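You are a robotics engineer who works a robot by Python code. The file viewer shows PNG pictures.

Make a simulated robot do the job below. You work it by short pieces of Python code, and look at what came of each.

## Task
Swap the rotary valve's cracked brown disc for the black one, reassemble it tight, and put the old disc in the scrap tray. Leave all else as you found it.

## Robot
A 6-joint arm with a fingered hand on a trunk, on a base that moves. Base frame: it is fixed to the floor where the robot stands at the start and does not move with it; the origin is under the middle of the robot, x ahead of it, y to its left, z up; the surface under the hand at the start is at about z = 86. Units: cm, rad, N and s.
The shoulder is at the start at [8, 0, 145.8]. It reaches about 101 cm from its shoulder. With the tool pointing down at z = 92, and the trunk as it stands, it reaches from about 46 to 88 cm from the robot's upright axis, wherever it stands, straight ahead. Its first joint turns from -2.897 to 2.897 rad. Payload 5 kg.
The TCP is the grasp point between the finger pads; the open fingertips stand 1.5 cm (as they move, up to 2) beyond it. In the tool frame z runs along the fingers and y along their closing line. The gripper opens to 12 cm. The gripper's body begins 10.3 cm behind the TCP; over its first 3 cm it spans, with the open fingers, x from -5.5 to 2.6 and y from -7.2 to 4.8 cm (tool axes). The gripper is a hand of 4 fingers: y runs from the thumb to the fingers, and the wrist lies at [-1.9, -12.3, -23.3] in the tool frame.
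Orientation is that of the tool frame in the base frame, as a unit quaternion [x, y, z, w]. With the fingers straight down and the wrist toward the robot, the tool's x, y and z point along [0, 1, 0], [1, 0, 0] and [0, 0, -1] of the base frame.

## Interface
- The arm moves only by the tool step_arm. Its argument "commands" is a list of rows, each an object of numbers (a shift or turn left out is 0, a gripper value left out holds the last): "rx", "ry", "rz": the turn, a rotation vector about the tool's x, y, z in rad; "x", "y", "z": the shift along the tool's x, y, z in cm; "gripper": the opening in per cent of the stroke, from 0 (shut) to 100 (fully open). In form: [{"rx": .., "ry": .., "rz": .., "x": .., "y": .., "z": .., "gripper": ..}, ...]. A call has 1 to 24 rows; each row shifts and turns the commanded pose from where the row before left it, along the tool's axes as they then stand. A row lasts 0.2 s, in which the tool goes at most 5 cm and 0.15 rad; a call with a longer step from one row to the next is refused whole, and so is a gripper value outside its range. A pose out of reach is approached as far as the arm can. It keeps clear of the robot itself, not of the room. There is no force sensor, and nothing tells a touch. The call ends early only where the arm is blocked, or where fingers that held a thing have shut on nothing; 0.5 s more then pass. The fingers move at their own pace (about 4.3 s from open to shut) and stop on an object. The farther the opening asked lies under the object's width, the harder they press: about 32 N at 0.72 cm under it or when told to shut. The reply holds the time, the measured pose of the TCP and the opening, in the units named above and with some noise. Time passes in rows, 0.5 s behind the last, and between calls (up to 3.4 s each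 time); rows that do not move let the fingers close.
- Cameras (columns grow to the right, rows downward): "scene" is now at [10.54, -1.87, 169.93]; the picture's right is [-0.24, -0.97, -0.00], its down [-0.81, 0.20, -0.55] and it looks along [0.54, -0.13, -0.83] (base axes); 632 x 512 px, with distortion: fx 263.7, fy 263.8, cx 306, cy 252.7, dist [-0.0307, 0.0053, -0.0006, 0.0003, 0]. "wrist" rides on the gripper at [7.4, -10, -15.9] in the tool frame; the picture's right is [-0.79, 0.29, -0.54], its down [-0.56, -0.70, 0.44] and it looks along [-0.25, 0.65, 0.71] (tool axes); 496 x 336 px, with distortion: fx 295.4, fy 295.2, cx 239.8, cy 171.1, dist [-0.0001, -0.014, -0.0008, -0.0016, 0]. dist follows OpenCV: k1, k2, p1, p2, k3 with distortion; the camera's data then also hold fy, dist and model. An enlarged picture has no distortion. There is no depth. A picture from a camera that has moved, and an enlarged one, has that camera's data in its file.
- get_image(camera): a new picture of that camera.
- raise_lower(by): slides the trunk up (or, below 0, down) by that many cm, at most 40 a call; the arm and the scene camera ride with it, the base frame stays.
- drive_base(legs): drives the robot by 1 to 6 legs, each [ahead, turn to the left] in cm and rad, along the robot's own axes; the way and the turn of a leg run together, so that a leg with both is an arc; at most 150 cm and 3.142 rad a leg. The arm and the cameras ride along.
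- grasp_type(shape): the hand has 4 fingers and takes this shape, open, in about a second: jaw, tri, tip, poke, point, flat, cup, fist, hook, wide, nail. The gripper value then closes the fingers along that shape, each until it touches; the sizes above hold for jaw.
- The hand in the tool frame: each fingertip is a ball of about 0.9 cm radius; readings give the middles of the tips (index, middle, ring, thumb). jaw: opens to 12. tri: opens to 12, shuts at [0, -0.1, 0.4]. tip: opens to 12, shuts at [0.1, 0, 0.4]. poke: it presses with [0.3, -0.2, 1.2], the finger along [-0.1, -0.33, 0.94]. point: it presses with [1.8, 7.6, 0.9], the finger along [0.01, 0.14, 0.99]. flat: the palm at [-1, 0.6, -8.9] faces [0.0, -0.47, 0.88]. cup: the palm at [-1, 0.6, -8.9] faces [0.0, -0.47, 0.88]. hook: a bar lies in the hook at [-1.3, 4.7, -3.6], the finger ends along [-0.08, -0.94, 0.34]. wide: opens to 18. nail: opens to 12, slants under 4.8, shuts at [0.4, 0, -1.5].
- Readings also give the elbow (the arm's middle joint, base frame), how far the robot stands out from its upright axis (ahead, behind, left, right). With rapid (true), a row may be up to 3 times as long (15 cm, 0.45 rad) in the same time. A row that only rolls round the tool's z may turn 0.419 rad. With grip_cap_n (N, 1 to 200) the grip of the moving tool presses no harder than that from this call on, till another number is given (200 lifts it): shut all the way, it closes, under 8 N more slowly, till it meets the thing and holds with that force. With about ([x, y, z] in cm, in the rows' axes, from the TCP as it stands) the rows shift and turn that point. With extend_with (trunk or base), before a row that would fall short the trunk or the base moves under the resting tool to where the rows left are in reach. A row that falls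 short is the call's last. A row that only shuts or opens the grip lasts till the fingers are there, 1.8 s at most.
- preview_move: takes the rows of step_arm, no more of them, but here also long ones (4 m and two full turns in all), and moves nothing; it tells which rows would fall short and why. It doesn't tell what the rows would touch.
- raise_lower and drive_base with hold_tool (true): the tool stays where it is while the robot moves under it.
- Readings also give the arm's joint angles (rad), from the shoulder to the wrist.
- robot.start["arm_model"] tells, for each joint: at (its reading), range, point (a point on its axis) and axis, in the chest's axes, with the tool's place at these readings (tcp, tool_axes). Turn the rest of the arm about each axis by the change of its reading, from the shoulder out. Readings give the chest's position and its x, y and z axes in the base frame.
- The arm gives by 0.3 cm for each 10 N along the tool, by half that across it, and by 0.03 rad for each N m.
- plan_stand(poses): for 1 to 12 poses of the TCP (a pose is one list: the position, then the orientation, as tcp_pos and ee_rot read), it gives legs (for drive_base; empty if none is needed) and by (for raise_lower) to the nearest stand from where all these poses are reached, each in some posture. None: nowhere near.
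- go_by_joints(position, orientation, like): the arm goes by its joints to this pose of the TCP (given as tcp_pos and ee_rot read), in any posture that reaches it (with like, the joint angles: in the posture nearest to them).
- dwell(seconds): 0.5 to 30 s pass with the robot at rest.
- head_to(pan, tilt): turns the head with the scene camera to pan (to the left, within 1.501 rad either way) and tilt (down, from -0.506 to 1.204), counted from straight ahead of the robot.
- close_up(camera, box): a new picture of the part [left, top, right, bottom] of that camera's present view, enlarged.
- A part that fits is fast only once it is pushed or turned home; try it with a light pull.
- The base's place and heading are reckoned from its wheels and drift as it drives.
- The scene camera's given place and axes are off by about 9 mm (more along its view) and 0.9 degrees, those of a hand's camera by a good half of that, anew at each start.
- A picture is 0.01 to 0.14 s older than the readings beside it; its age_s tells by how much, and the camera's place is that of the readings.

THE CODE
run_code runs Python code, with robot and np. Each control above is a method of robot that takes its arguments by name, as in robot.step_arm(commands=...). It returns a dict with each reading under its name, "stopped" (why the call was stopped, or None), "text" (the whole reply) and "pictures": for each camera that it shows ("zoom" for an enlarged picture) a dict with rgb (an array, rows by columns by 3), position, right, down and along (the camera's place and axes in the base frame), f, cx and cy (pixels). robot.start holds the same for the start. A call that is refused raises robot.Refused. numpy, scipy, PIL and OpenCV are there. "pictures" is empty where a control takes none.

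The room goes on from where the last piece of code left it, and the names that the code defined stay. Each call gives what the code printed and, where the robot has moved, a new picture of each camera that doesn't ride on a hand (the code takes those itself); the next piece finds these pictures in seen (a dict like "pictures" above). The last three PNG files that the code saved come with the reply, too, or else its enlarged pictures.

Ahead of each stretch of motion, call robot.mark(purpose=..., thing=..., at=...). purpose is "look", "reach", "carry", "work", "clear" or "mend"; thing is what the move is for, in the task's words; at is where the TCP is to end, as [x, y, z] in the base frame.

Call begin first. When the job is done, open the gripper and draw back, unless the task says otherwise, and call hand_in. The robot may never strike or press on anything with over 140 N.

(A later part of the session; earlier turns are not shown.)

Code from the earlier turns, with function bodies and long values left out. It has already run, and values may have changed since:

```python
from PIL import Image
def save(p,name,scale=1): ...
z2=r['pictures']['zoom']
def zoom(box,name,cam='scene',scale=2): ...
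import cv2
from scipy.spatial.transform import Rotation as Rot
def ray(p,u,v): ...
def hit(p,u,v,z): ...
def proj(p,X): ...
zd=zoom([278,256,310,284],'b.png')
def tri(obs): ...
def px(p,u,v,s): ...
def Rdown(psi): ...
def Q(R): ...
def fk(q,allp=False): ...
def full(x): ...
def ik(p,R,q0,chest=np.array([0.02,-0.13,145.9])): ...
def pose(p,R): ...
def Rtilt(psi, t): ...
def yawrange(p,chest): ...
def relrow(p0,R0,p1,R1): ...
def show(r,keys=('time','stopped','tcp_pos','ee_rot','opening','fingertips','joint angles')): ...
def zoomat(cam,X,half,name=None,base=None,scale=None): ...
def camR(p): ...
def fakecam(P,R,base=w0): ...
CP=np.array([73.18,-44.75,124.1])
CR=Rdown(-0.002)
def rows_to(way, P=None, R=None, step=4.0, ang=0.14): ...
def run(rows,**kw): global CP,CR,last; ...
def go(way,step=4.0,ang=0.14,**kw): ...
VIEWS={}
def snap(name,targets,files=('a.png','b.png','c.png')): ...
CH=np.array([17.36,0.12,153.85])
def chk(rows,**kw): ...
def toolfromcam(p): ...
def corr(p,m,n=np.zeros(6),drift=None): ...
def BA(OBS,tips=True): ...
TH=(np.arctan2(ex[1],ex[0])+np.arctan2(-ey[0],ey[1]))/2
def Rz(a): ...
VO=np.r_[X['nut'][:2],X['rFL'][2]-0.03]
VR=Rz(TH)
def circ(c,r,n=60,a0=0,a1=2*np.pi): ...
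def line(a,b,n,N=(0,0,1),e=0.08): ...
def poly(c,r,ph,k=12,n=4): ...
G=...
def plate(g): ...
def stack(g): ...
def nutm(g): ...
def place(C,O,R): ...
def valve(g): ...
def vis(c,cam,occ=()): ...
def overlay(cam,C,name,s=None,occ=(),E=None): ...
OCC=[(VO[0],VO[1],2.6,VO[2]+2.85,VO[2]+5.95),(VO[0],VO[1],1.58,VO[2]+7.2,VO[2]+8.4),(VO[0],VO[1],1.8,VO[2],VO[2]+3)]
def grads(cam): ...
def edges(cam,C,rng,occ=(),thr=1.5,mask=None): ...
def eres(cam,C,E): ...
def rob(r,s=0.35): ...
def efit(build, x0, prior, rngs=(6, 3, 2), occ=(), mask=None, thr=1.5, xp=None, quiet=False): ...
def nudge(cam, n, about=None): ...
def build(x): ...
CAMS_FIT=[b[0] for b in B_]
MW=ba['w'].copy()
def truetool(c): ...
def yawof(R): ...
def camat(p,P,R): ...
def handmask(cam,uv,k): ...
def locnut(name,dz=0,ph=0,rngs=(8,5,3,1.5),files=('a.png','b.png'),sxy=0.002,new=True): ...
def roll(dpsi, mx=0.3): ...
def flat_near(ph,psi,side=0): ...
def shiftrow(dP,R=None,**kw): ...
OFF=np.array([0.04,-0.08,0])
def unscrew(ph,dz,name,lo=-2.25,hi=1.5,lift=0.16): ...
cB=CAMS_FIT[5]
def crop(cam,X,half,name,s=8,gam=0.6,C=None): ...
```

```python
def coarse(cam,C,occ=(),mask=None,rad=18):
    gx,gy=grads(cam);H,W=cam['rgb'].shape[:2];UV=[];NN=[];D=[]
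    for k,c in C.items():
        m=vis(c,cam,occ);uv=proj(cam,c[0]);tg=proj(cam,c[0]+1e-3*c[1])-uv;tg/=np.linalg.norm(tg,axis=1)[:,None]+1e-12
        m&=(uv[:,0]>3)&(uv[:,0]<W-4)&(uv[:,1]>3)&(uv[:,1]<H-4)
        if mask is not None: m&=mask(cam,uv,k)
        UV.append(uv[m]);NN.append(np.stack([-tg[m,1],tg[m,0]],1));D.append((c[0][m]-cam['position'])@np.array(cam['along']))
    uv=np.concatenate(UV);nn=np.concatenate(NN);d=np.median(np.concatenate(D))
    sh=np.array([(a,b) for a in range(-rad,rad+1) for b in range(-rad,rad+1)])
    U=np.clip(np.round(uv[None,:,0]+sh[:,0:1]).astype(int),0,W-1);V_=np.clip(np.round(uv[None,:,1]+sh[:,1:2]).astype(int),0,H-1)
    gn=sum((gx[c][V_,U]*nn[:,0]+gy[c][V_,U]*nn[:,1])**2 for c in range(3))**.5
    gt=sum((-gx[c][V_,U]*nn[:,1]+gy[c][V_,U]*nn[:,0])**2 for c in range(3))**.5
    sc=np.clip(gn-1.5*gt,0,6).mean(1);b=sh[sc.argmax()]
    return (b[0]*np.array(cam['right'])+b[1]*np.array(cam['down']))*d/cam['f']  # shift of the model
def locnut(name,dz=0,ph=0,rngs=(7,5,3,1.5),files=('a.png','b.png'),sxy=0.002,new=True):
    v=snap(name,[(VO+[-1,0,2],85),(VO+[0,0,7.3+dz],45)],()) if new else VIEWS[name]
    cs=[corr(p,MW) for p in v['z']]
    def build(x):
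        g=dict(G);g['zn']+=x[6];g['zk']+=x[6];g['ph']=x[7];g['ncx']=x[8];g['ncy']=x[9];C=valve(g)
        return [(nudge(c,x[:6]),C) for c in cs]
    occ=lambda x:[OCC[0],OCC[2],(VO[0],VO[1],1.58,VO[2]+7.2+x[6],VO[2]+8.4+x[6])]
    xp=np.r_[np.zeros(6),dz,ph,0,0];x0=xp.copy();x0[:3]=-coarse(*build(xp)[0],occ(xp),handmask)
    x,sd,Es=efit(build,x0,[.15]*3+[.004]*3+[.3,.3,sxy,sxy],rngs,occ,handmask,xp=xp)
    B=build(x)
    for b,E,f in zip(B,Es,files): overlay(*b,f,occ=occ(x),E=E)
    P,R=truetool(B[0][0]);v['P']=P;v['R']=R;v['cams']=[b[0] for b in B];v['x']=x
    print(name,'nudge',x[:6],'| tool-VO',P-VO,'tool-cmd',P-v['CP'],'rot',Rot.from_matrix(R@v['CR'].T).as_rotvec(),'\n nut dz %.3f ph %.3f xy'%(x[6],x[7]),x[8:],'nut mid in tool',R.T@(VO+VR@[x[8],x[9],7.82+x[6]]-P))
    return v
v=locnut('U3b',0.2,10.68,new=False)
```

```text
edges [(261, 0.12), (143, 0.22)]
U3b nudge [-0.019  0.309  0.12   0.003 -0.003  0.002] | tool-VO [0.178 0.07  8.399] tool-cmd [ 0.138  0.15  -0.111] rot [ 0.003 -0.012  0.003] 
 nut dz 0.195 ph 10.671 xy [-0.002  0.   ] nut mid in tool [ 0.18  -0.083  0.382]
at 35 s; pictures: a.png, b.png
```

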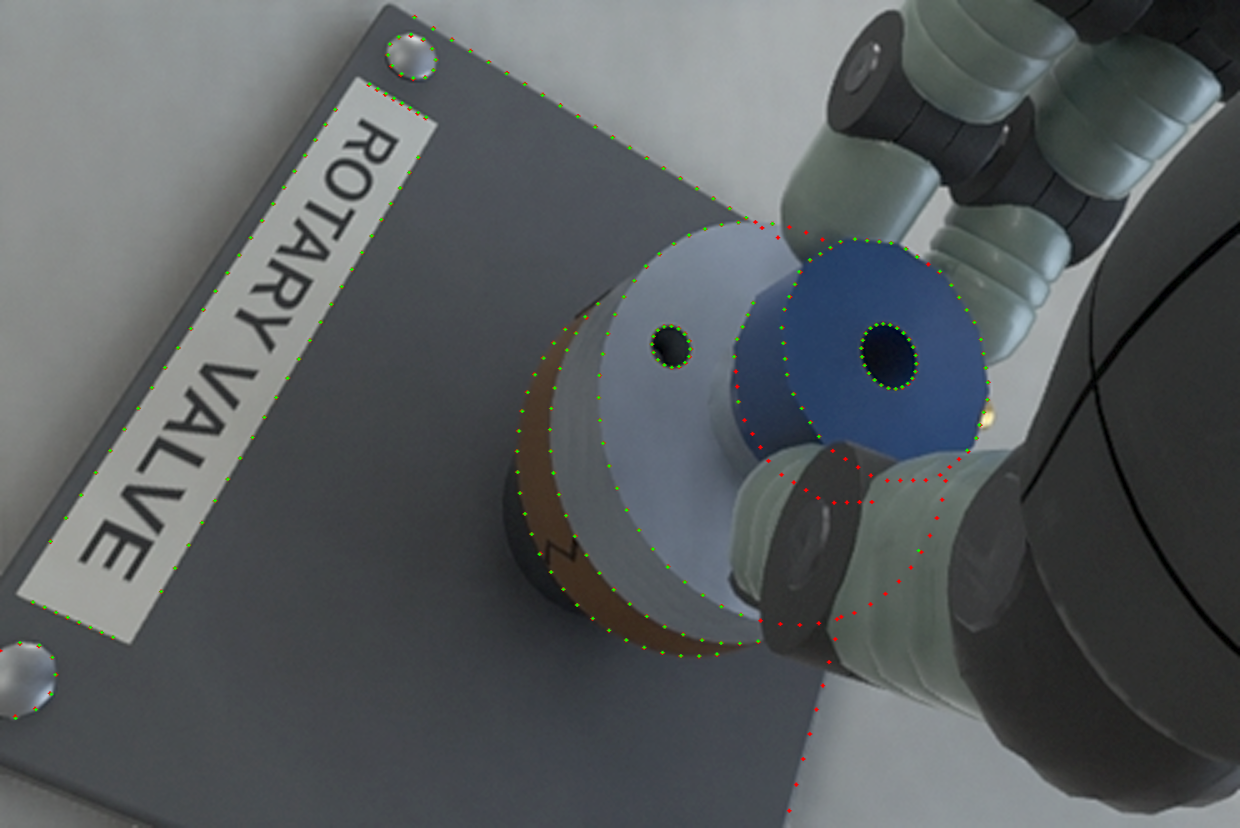

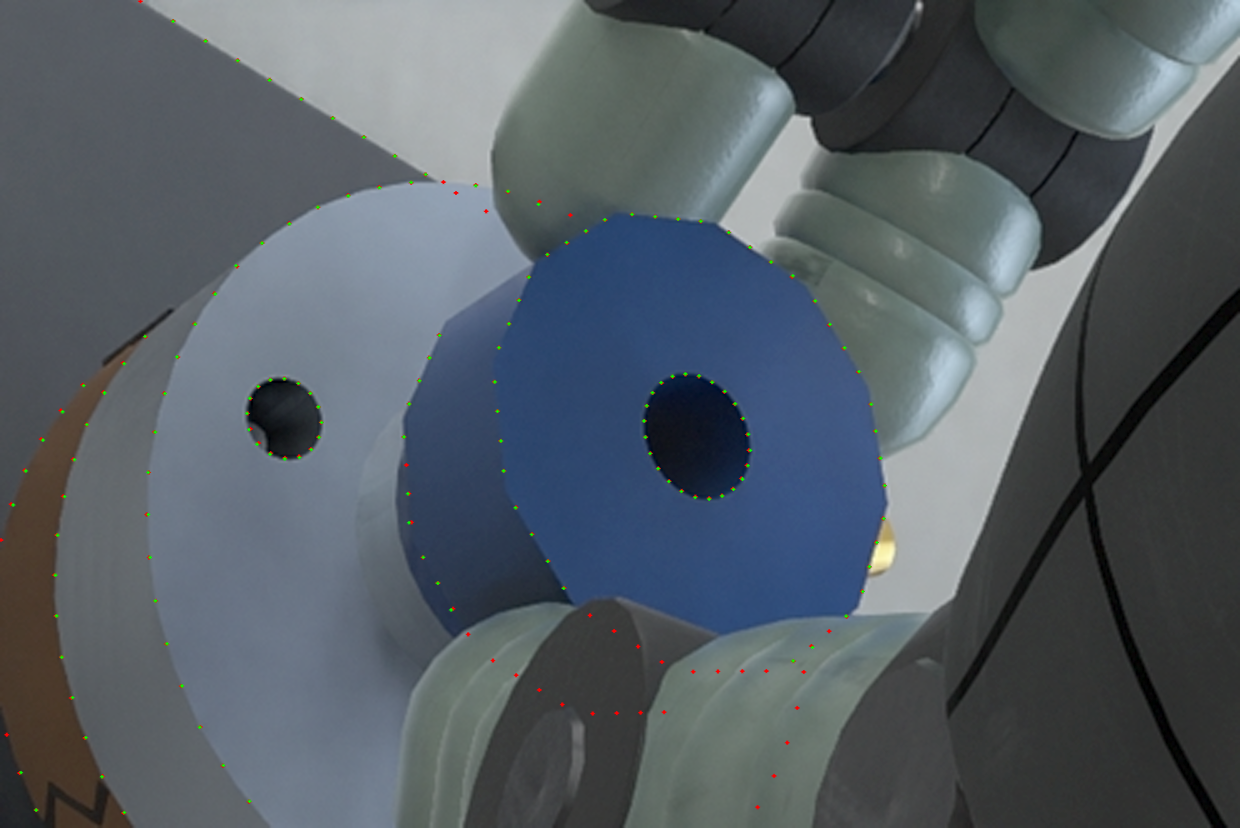

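```python
for i in (4,5):
    v=unscrew(v['x'][7],v['x'][6]+0.01,'U%d'%i,lift=0.24)
    dev=v['x'][6]-(-0.018+v['x'][7]*0.01995);print('DEV',dev)
    if abs(dev)>0.03: break
```

```text
preview: every row is in reach
{'time': 41.7, 'stopped': None, 'tcp_pos': [70.21, -20.29, 95.11], 'ee_rot': [0.954, -0.299, 0.0, 0.0], 'opening': 2.42, 'fingertips': [[1.14, 2.14, 0.52], [-1.22, 2.03, 0.37], [-3.27, -0.83, -7.08], [-0.03, -2.06, 0.25]], 'joint angles': [0.185, 0.333, 0.0, 1.407, -0.632, -1.958, 1.819]} yaw -2.178 zaxis [ 0. -0. -1.]
   cmd [ 70.36  -20.417  95.073] yaw -2.185 err [-0.15   0.127  0.037] [0.    0.    0.007] chest [17.49, 0.04, 153.81]
edges [(171, 0.14), (136, 0.14)]
U4a nudge [-0.17  -0.112 -0.172 -0.     0.003  0.   ] | tool-VO [-0.079  0.111  8.326] tool-cmd [-0.119  0.191 -0.038] rot [0.002 0.    0.007] 
 nut dz 0.189 ph 10.675 xy [ 0.001 -0.003] nut mid in tool [0.131 0.049 0.318]
preview: every row is in reach
{'time': 45.2, 'stopped': None, 'tcp_pos': [70.29, -20.58, 95.26], 'ee_rot': [0.033, 0.999, -0.001, 0.005], 'opening': 2.37, 'fingertips': [[1.12, 1.87, 0.38], [-1.21, 1.78, 0.39], [-3.28, -0.42, -7.63], [0.1, -2.17, 0.33]], 'joint angles': [0.627, 0.476, 0.0, 1.185, 0.593, -1.962, -1.984]} yaw 1.505 zaxis [ 0.01  -0.002 -1.   ]
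   cmd [ 70.36  -20.417  95.313] yaw 1.500 err [-0.07  -0.163 -0.053] [-0.002 -0.01   0.005] chest [17.47, -0.07, 153.73]
edges [(263, 0.14), (145, 0.23)]
U4b nudge [-0.18   0.179 -0.04   0.003 -0.003 -0.   ] | tool-VO [0.139 0.101 8.484] tool-cmd [ 0.099  0.181 -0.12 ] rot [ 0.002 -0.017  0.003] 
 nut dz 0.269 ph 14.322 xy [-0.002  0.   ] nut mid in tool [ 0.14  -0.111  0.392]
DEV 0.0017530489053512732
preview: every row is in reach
{'time': 51.5, 'stopped': None, 'tcp_pos': [70.32, -20.39, 95.12], 'ee_rot': [0.952, -0.306, 0.001, 0.001], 'opening': 2.43, 'fingertips': [[1.13, 2.1, 0.39], [-1.13, 1.76, 0.29], [-3.33, -0.99, -7.13], [0.03, -2.35, 0.32]], 'joint angles': [0.185, 0.333, 0.0, 1.405, -0.634, -1.965, 1.829]} yaw -2.193 zaxis [ 0.001 -0.003 -1.   ]
   cmd [ 70.36  -20.417  95.148] yaw -2.199 err [-0.04   0.027 -0.028] [-0.003 -0.001  0.007] chest [17.41, 0.11, 153.75]
edges [(171, 0.14), (130, 0.15)]
U5a nudge [-0.113 -0.109 -0.061 -0.001  0.003  0.001] | tool-VO [-0.227  0.043  8.376] tool-cmd [-0.267  0.123 -0.064] rot [-0.002  0.002  0.007] 
 nut dz 0.265 ph 14.326 xy [ 0.001 -0.003] nut mid in tool [ 0.212 -0.097  0.29 ]
preview: every row is in reach
{'time': 55.0, 'stopped': None, 'tcp_pos': [70.36, -20.49, 95.35], 'ee_rot': [0.033, 0.999, 0.001, 0.003], 'opening': 2.23, 'fingertips': [[1.11, 1.97, 0.32], [-1.13, 1.83, 0.48], [-3.34, -0.43, -7.86], [0.03, -2.35, 0.32]], 'joint angles': [0.625, 0.482, 0.0, 1.176, 0.592, -1.965, -1.983]} yaw 1.505 zaxis [ 0.006  0.002 -1.   ]
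   cmd [ 70.36  -20.417  95.388] yaw 1.500 err [-0.    -0.073 -0.038] [ 0.002 -0.006  0.005] chest [17.63, -0.04, 153.77]
edges [(265, 0.15), (144, 0.23)]
U5b nudge [ 0.008  0.261 -0.097  0.002 -0.005 -0.   ] | tool-VO [0.175 0.12  8.526] tool-cmd [ 0.135  0.2   -0.154] rot [ 0.005 -0.01   0.004] 
 nut dz 0.340 ph 18.000 xy [-0.003  0.   ] nut mid in tool [ 0.173 -0.134  0.363]
DEV -0.0011661392762459255
at 55 s; pictures: scene, a.png, b.png, c.png
```

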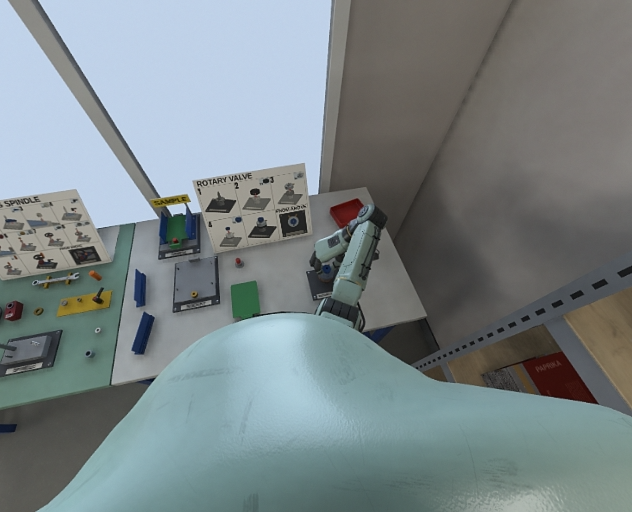

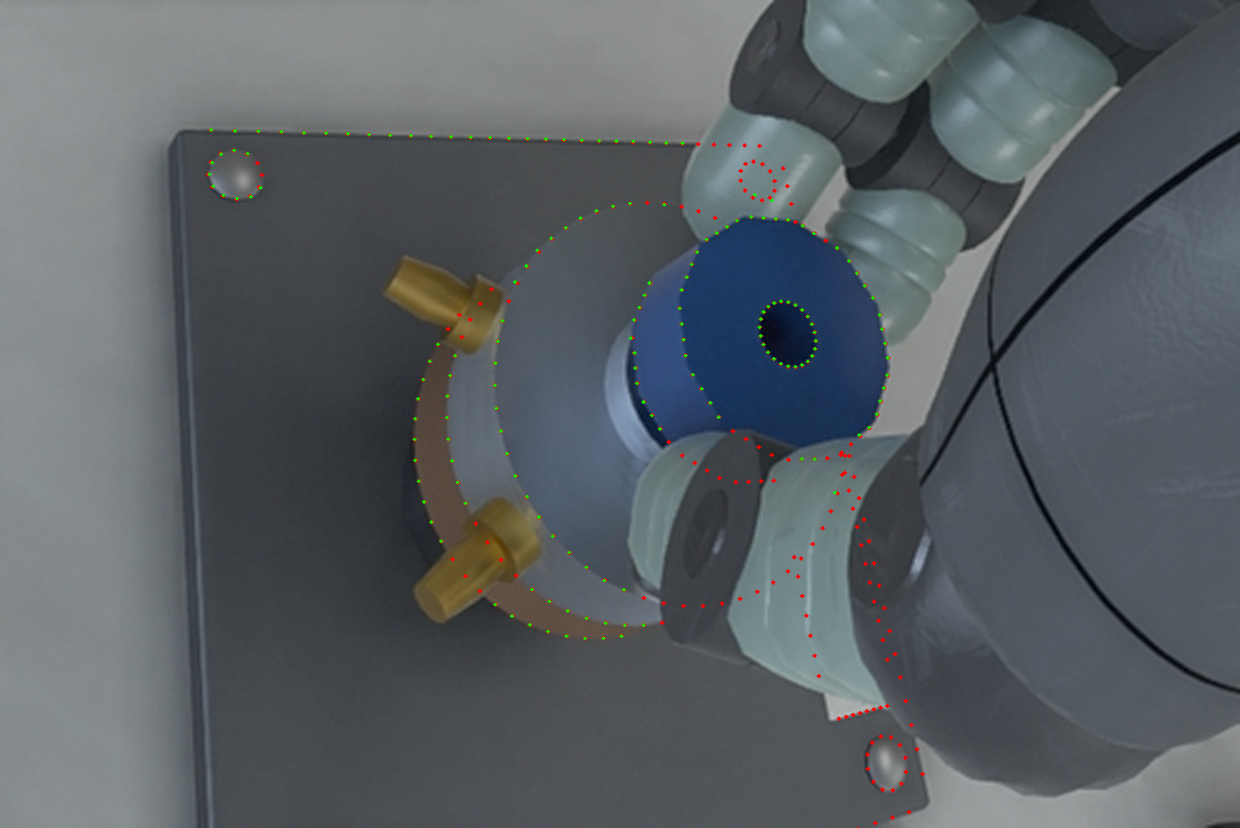

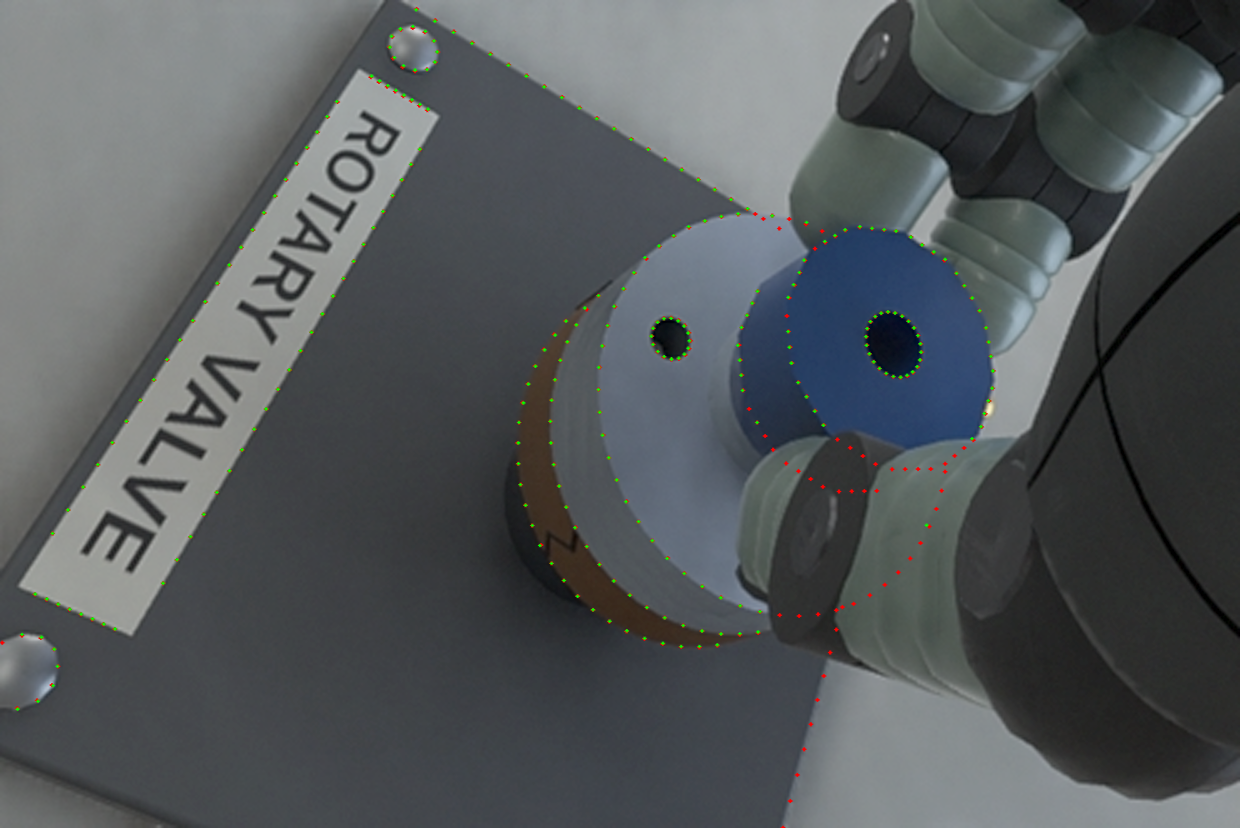

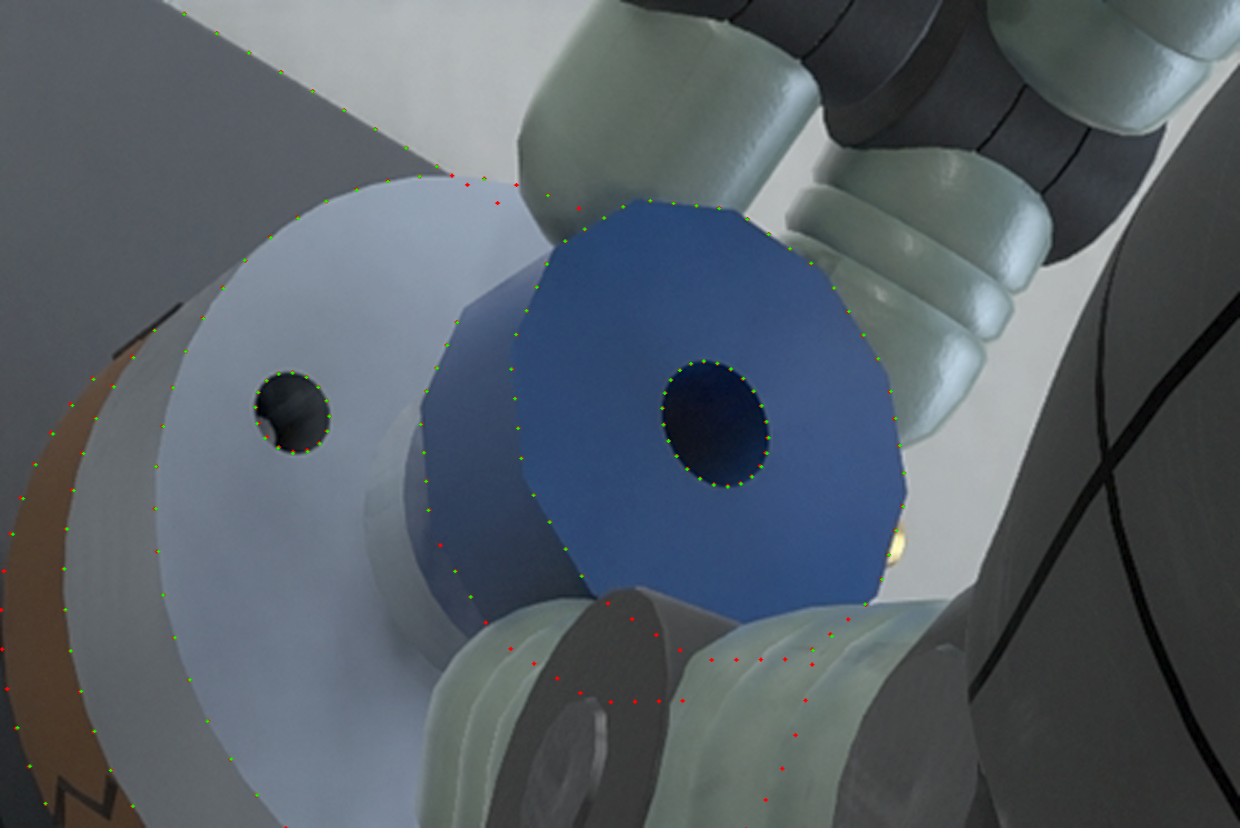

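```python
for i in (6,7):
    v=unscrew(v['x'][7],v['x'][6]+0.06,'U%d'%i,lift=0.24)
    dev=v['x'][6]-(-0.018+v['x'][7]*0.01995);print('DEV',dev)
    if abs(dev)>0.025: break
```

```text
preview: every row is in reach
{'time': 61.2, 'stopped': None, 'tcp_pos': [70.17, -20.28, 95.27], 'ee_rot': [0.953, -0.302, -0.001, -0.001], 'opening': 2.23, 'fingertips': [[1.11, 2.1, 0.51], [-1.11, 1.94, 0.41], [-3.34, -0.74, -7.14], [-0.01, -2.15, 0.24]], 'joint angles': [0.185, 0.335, 0.0, 1.408, -0.632, -1.969, 1.817]} yaw -2.185 zaxis [-0.001  0.003 -1.   ]
   cmd [ 70.36  -20.417  95.268] yaw -2.187 err [-0.19   0.137  0.002] [0.003 0.001 0.002] chest [17.39, -0.03, 153.78]
edges [(170, 0.13), (134, 0.16)]
U6a nudge [ 0.017 -0.063 -0.037  0.     0.001  0.002] | tool-VO [-0.186  0.151  8.487] tool-cmd [-0.226  0.231 -0.073] rot [0.004 0.004 0.002] 
 nut dz 0.341 ph 18.009 xy [ 0.001 -0.002] nut mid in tool [0.242 0.018 0.325]
preview: every row is in reach
{'time': 64.8, 'stopped': None, 'tcp_pos': [70.38, -20.48, 95.39], 'ee_rot': [0.035, 0.999, -0.001, 0.004], 'opening': 2.04, 'fingertips': [[1.09, 1.95, 0.48], [-1.23, 1.78, 0.34], [-3.32, -0.42, -7.67], [0.02, -2.24, 0.35]], 'joint angles': [0.625, 0.478, 0.0, 1.187, 0.59, -1.965, -1.976]} yaw 1.501 zaxis [ 0.008 -0.002 -1.   ]
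   cmd [ 70.36  -20.417  95.508] yaw 1.500 err [ 0.02  -0.063 -0.118] [-0.002 -0.008  0.001] chest [17.58, -0.18, 153.8]
edges [(269, 0.13), (142, 0.2)]
U6b nudge [ 0.015  0.2   -0.053  0.002 -0.006 -0.001] | tool-VO [0.175 0.064 8.632] tool-cmd [ 0.135  0.144 -0.168] rot [-0.001 -0.011 -0.003] 
 nut dz 0.414 ph 21.661 xy [-0.003  0.   ] nut mid in tool [ 0.176 -0.077  0.396]
DEV -0.0002045674049162005
preview: every row is in reach
{'time': 71.2, 'stopped': None, 'tcp_pos': [70.37, -20.39, 95.54], 'ee_rot': [0.953, -0.304, -0.002, 0.002], 'opening': 2.21, 'fingertips': [[1.09, 1.89, 0.5], [-1.19, 1.95, 0.32], [-3.28, -0.81, -7.21], [-0.06, -2.19, 0.32]], 'joint angles': [0.185, 0.342, 0.0, 1.4, -0.637, -1.972, 1.822]} yaw -2.188 zaxis [-0.005 -0.003 -1.   ]
   cmd [ 70.36  -20.417  95.342] yaw -2.190 err [0.01  0.027 0.198] [-0.003  0.005  0.002] chest [17.34, 0.06, 153.63]
edges [(169, 0.11), (132, 0.14)]
U7a nudge [ 0.009 -0.028 -0.021  0.001  0.003  0.   ] | tool-VO [-0.034 -0.027  8.648] tool-cmd [-0.074  0.053  0.014] rot [-0.001  0.007 -0.   ] 
 nut dz 0.406 ph 21.670 xy [ 0.001 -0.002] nut mid in tool [ 0.016 -0.042  0.423]
preview: every row is in reach
{'time': 74.8, 'stopped': None, 'tcp_pos': [70.26, -20.5, 95.65], 'ee_rot': [0.031, 1.0, 0.001, 0.0], 'opening': 2.18, 'fingertips': [[1.25, 1.92, 0.55], [-1.12, 1.92, 0.37], [-3.28, -0.4, -7.84], [-0.06, -2.19, 0.32]], 'joint angles': [0.623, 0.483, 0.0, 1.185, 0.59, -1.976, -1.974]} yaw 1.509 zaxis [ 0.     0.002 -1.   ]
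   cmd [ 70.36  -20.417  95.582] yaw 1.500 err [-0.1   -0.083  0.068] [ 0.002 -0.     0.009] chest [17.34, 0.01, 153.63]
edges [(274, 0.16), (139, 0.2)]
U7b nudge [-0.071  0.411  0.058  0.007 -0.002  0.001] | tool-VO [0.028 0.126 8.914] tool-cmd [-0.012  0.206  0.04 ] rot [ 0.005 -0.003  0.007] 
 nut dz 0.695 ph 25.367 xy [-0.008  0.006] nut mid in tool [ 0.029 -0.124  0.397]
DEV 0.2072373395036866
at 75 s; pictures: scene, a.png, b.png, c.png
```

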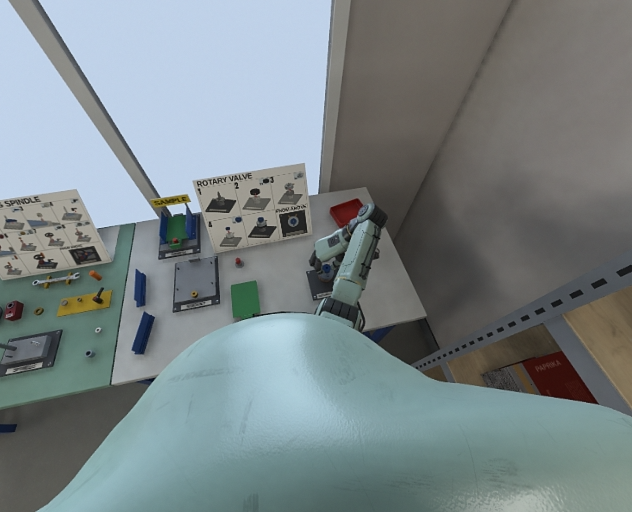

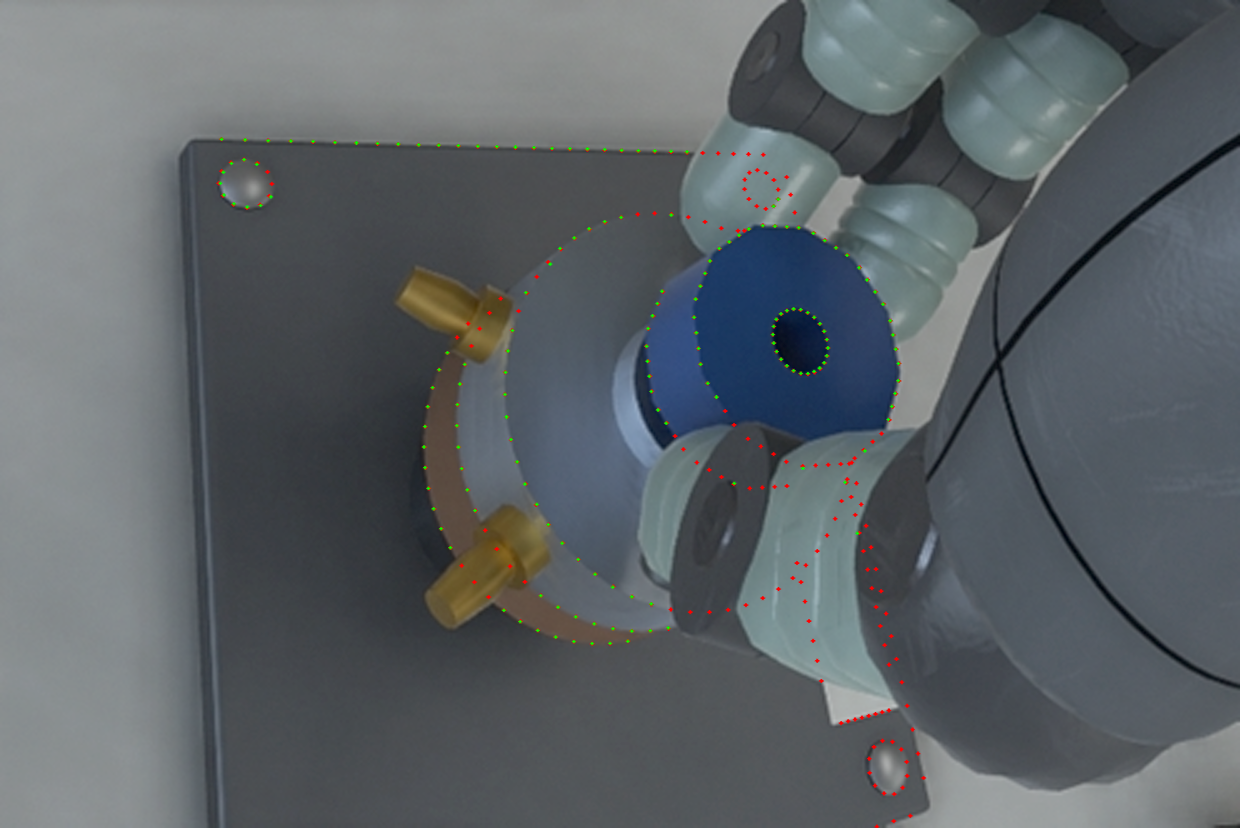

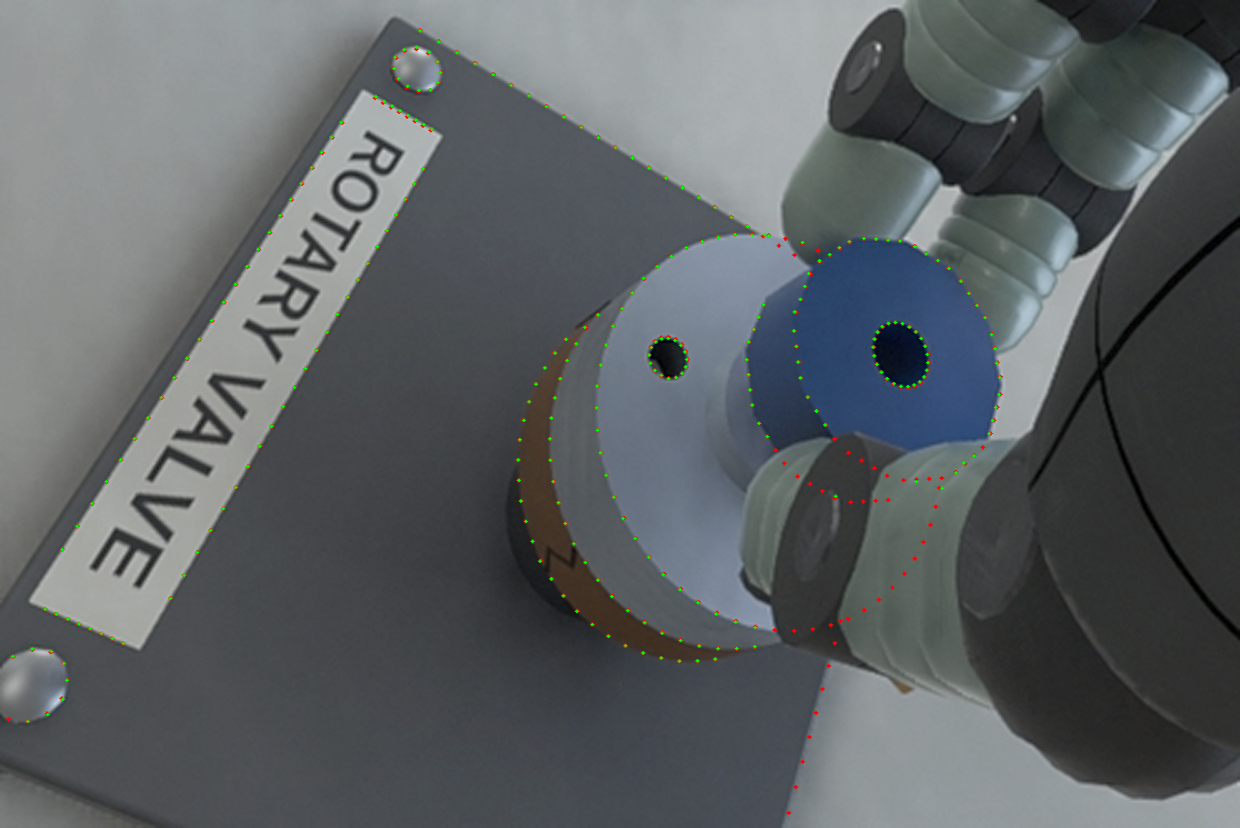

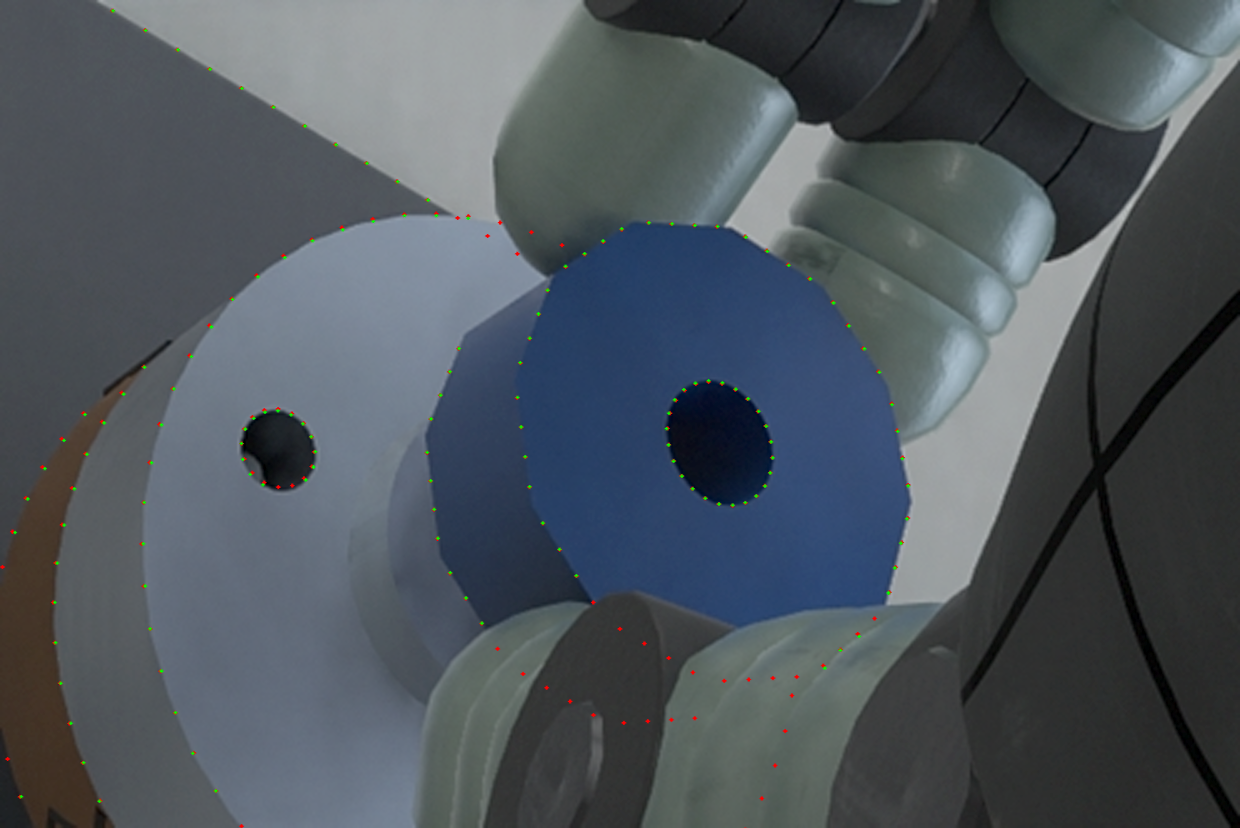

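```python
qn=np.array(last['joint angles'])
for xy in [(70.3,-20.3),(72,-6),(76,-7),(64,-6),(66,-34),(72,-33),(60,-32),(58,-20),(55.5,-8.7)]:
    print(xy,[(z,a,ik(np.r_[xy,z],Rdown(a),qn,CH)[0][[3,5]].round(2).tolist(),round(ik(np.r_[xy,z],Rdown(a),qn,CH)[1],1)) for z,a in ((87.3,1.45),(97,1.45),(87.3,1.1),(98,1.1))])
# black disc from the first scene picture, with the fitted camera
def like(p,c):
    d=dict(p);d.update({k:c[k] for k in ('position','right','down','along')});return d
cd=like(zd,CAMS_FIT[0])
def discm(rb=0.635,rh=0.3,top=1.2):
    return dict(top=circ([0,0,top],2.8,80)+('all',),bot=circ([0,0,0],2.8,80)+('front',),bore=circ([0,0,top],rb,30)+('all',),dhole=circ([-1.9,0,top],rh,20)+('all',))
c0=hit(cd,619/2,498/2,87.1);h0=hit(cd,559/2,625/2,87.1);a0=np.arctan2(*(c0-h0)[1::-1])
bd=lambda x:[(cd,place(discm(x[4],x[5],x[6]),x[:3],Rz(x[3])))]
x,sd,Es=efit(bd,[c0[0],c0[1],85.9,a0,.635,.3,1.2],[1,1,1,.3,.1,.1,.2],(5,3,2),thr=0.6);print(x,sd);DISC0=x.copy()
overlay(*bd(x)[0],'a.png',E=Es[0])
# plate thickness -> bench height
cz=CAMS_FIT[0]
bp=lambda x:[(cz,place(dict(b=line([G['px0'],-6.3,x[0]],[G['px0'],6.3,x[0]],30)+('all',)),VO,VR))]
x,sd,Es=efit(bp,[-0.8],[.3],(4,2));print(x,VO[2]+x);overlay(*bp(x)[0],'b.png',E=Es[0])
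for c,uv in ((CAMS_FIT[5],(613,293)),(CAMS_FIT[5],(356,488))):
    h=VR.T@(hit(c,(uv[0]+.5)/2.5-.5,(uv[1]+.5)/2.5-.5,VO[2]+5.3)-VO);print(h,np.degrees(np.arctan2(h[1],h[0])),np.hypot(*h[:2]))
c2=like(z2,CAMS_FIT[0])
for n,(u,w,z) in dict(g1=(597,638,87),g2=(582,524,87),pin=(518,468,86),c1=(415,427,86),c2=(817,357,86),e2=(1130,688,86)).items(): print(n,hit(c2,u/2,w/2,z))
```

```text
(70.3, -20.3) [(87.3, 1.45, [0.89, -1.72], np.float64(0.0)), (97, 1.45, [1.24, -1.98], np.float64(0.0)), (87.3, 1.1, [1.1, -1.61], np.float64(0.0)), (98, 1.1, [1.43, -1.87], np.float64(0.0))]
(72, -6) [(87.3, 1.45, [1.17, -1.67], np.float64(0.0)), (97, 1.45, [1.47, -1.9], np.float64(0.0)), (87.3, 1.1, [1.34, -1.52], np.float64(0.0)), (98, 1.1, [1.65, -1.76], np.float64(0.0))]
(76, -7) [(87.3, 1.45, [0.97, -1.61], np.float64(0.0)), (97, 1.45, [1.3, -1.85], np.float64(0.0)), (87.3, 1.1, [1.18, -1.47], np.float64(0.0)), (98, 1.1, [1.5, -1.72], np.float64(0.0))]
(64, -6) [(87.3, 1.45, [1.45, -1.77], np.float64(0.0)), (97, 1.45, [1.72, -2.0], np.float64(0.0)), (87.3, 1.1, [1.58, -1.6], np.float64(0.0)), (98, 1.1, [1.87, -1.85], np.float64(0.0))]
(66, -34) [(87.3, 1.45, [0.21, -1.53], np.float64(0.4)), (97, 1.45, [0.91, -1.98], np.float64(0.0)), (87.3, 1.1, [0.68, -1.6], np.float64(0.0)), (98, 1.1, [1.13, -1.92], np.float64(0.0))]
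(72, -33) [(87.3, 1.45, [0.21, -1.47], np.float64(2.6)), (97, 1.45, [0.61, -1.82], np.float64(0.0)), (87.3, 1.1, [0.21, -1.36], np.float64(0.4)), (98, 1.1, [0.94, -1.8], np.float64(0.0))]
(60, -32) [(87.3, 1.45, [0.85, -1.84], np.float64(0.0)), (97, 1.45, [1.08, -2.01], np.float64(3.3)), (87.3, 1.1, [1.03, -1.76], np.float64(0.0)), (98, 1.1, [1.36, -2.01], np.float64(0.7))]
(58, -20) [(87.3, 1.45, [1.34, -1.94], np.float64(0.0)), (97, 1.45, [1.6, -2.01], np.float64(4.9)), (87.3, 1.1, [1.46, -1.8], np.float64(0.0)), (98, 1.1, [1.75, -2.01], np.float64(1.2))]
(55.5, -8.7) [(87.3, 1.45, [1.63, -1.89], np.float64(0.0)), (97, 1.45, [1.9, -2.01], np.float64(3.0)), (87.3, 1.1, [1.73, -1.72], np.float64(0.0)), (98, 1.1, [2.02, -1.97], np.float64(0.0))]
edges [(162, 0.12)]
[55.395 -8.595 85.981 -0.613  0.64   0.295  1.19 ] [0.02  0.004 0.04  0.002 0.002 0.002 0.007]
edges [(30, 0.07)]
[-0.831] [85.877]
[ 3.692 -2.091  5.3  ] -29.52140762785626 4.242829405002685
[3.626 2.128 5.3  ] 30.40263691600648 4.204120536321937
g1 [63.08   6.155 87.   ]
g2 [76.062  5.877 87.   ]
pin [85.325 11.293 86.   ]
c1 [93.247 21.012 86.   ]
c2 [ 93.364 -21.426  86.   ]
e2 [ 47.493 -38.693  86.   ]
at 75 s; pictures: a.png, b.png
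```

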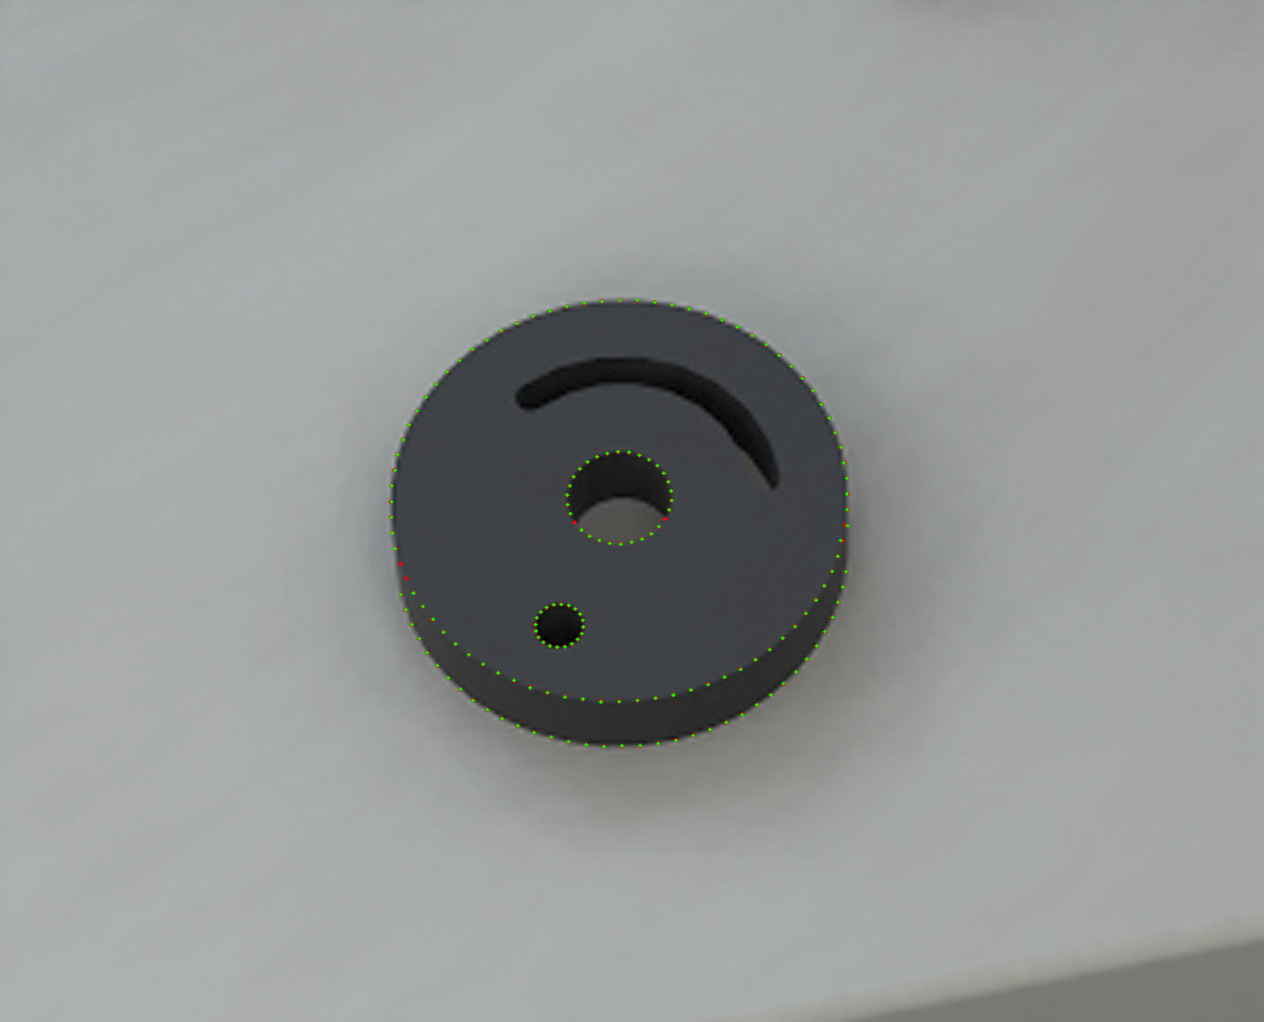

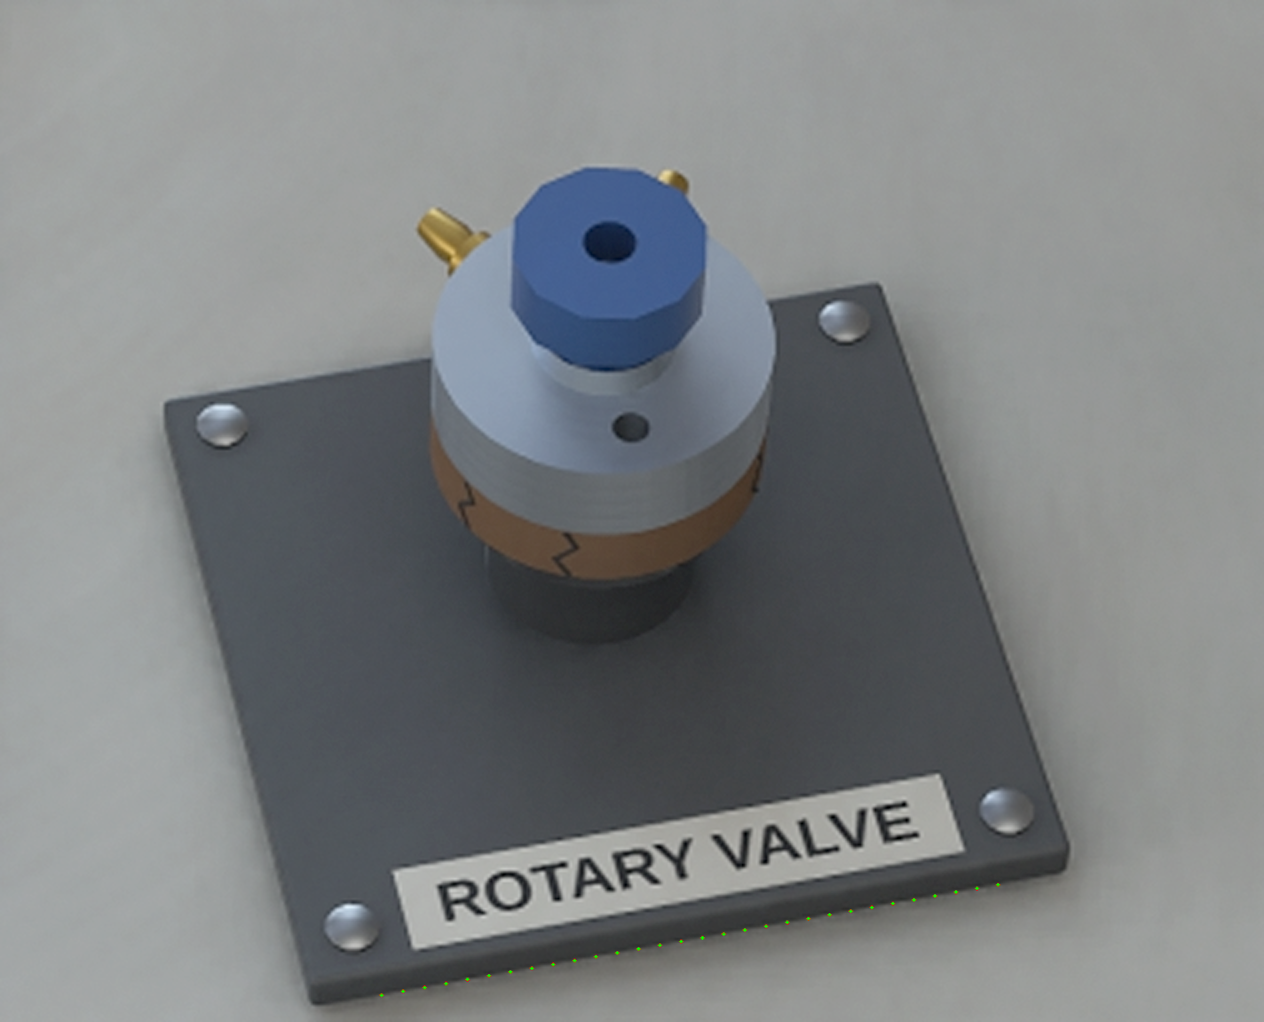

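```python
ZB=85.9
NUTP=np.array([76.5,-4.5,ZB])
robot.mark(purpose='carry',thing='blue nut (set aside on the bench)',at=[76.5,-4.5,87.5])
rows=rows_to([(CP+[0,0,0.4],CR,None),(CP+[0,0,1.1],CR,None),(CP+[0.6,1.2,2.4],Rdown(1.42),None),([74,-11,96.5],Rdown(1.3),None,3.5),([76.3,-5,92],Rdown(1.25),None,3.0),([76.5,-4.5,89.5],Rdown(1.25),None,2.0)])
if chk(rows): run(rows)
sN=zoomat('scene',VO+[0,0,4],22,'a.png')
v=snap('N1',[(CP+[0,0,-1],60)],('b.png',));save(v['base'],'c.png',2)
```

```text
preview: every row is in reach
{'time': 77.4, 'stopped': None, 'tcp_pos': [76.31, -4.24, 89.55], 'ee_rot': [0.158, 0.987, -0.001, 0.0], 'opening': 2.18, 'fingertips': [[1.25, 1.92, 0.55], [-1.08, 1.91, 0.4], [-3.28, -0.4, -7.84], [-0.06, -2.19, 0.32]], 'joint angles': [0.33, 0.354, 0.0, 1.213, 0.644, -1.571, -1.58]} yaw 1.253 zaxis [-0.    -0.002 -1.   ]
   cmd [76.5 -4.5 89.5] yaw 1.250 err [-0.19  0.26  0.05] [-0.002  0.     0.003] chest [17.34, 0.05, 153.63]
at 77 s; pictures: scene, a.png, b.png, c.png
```

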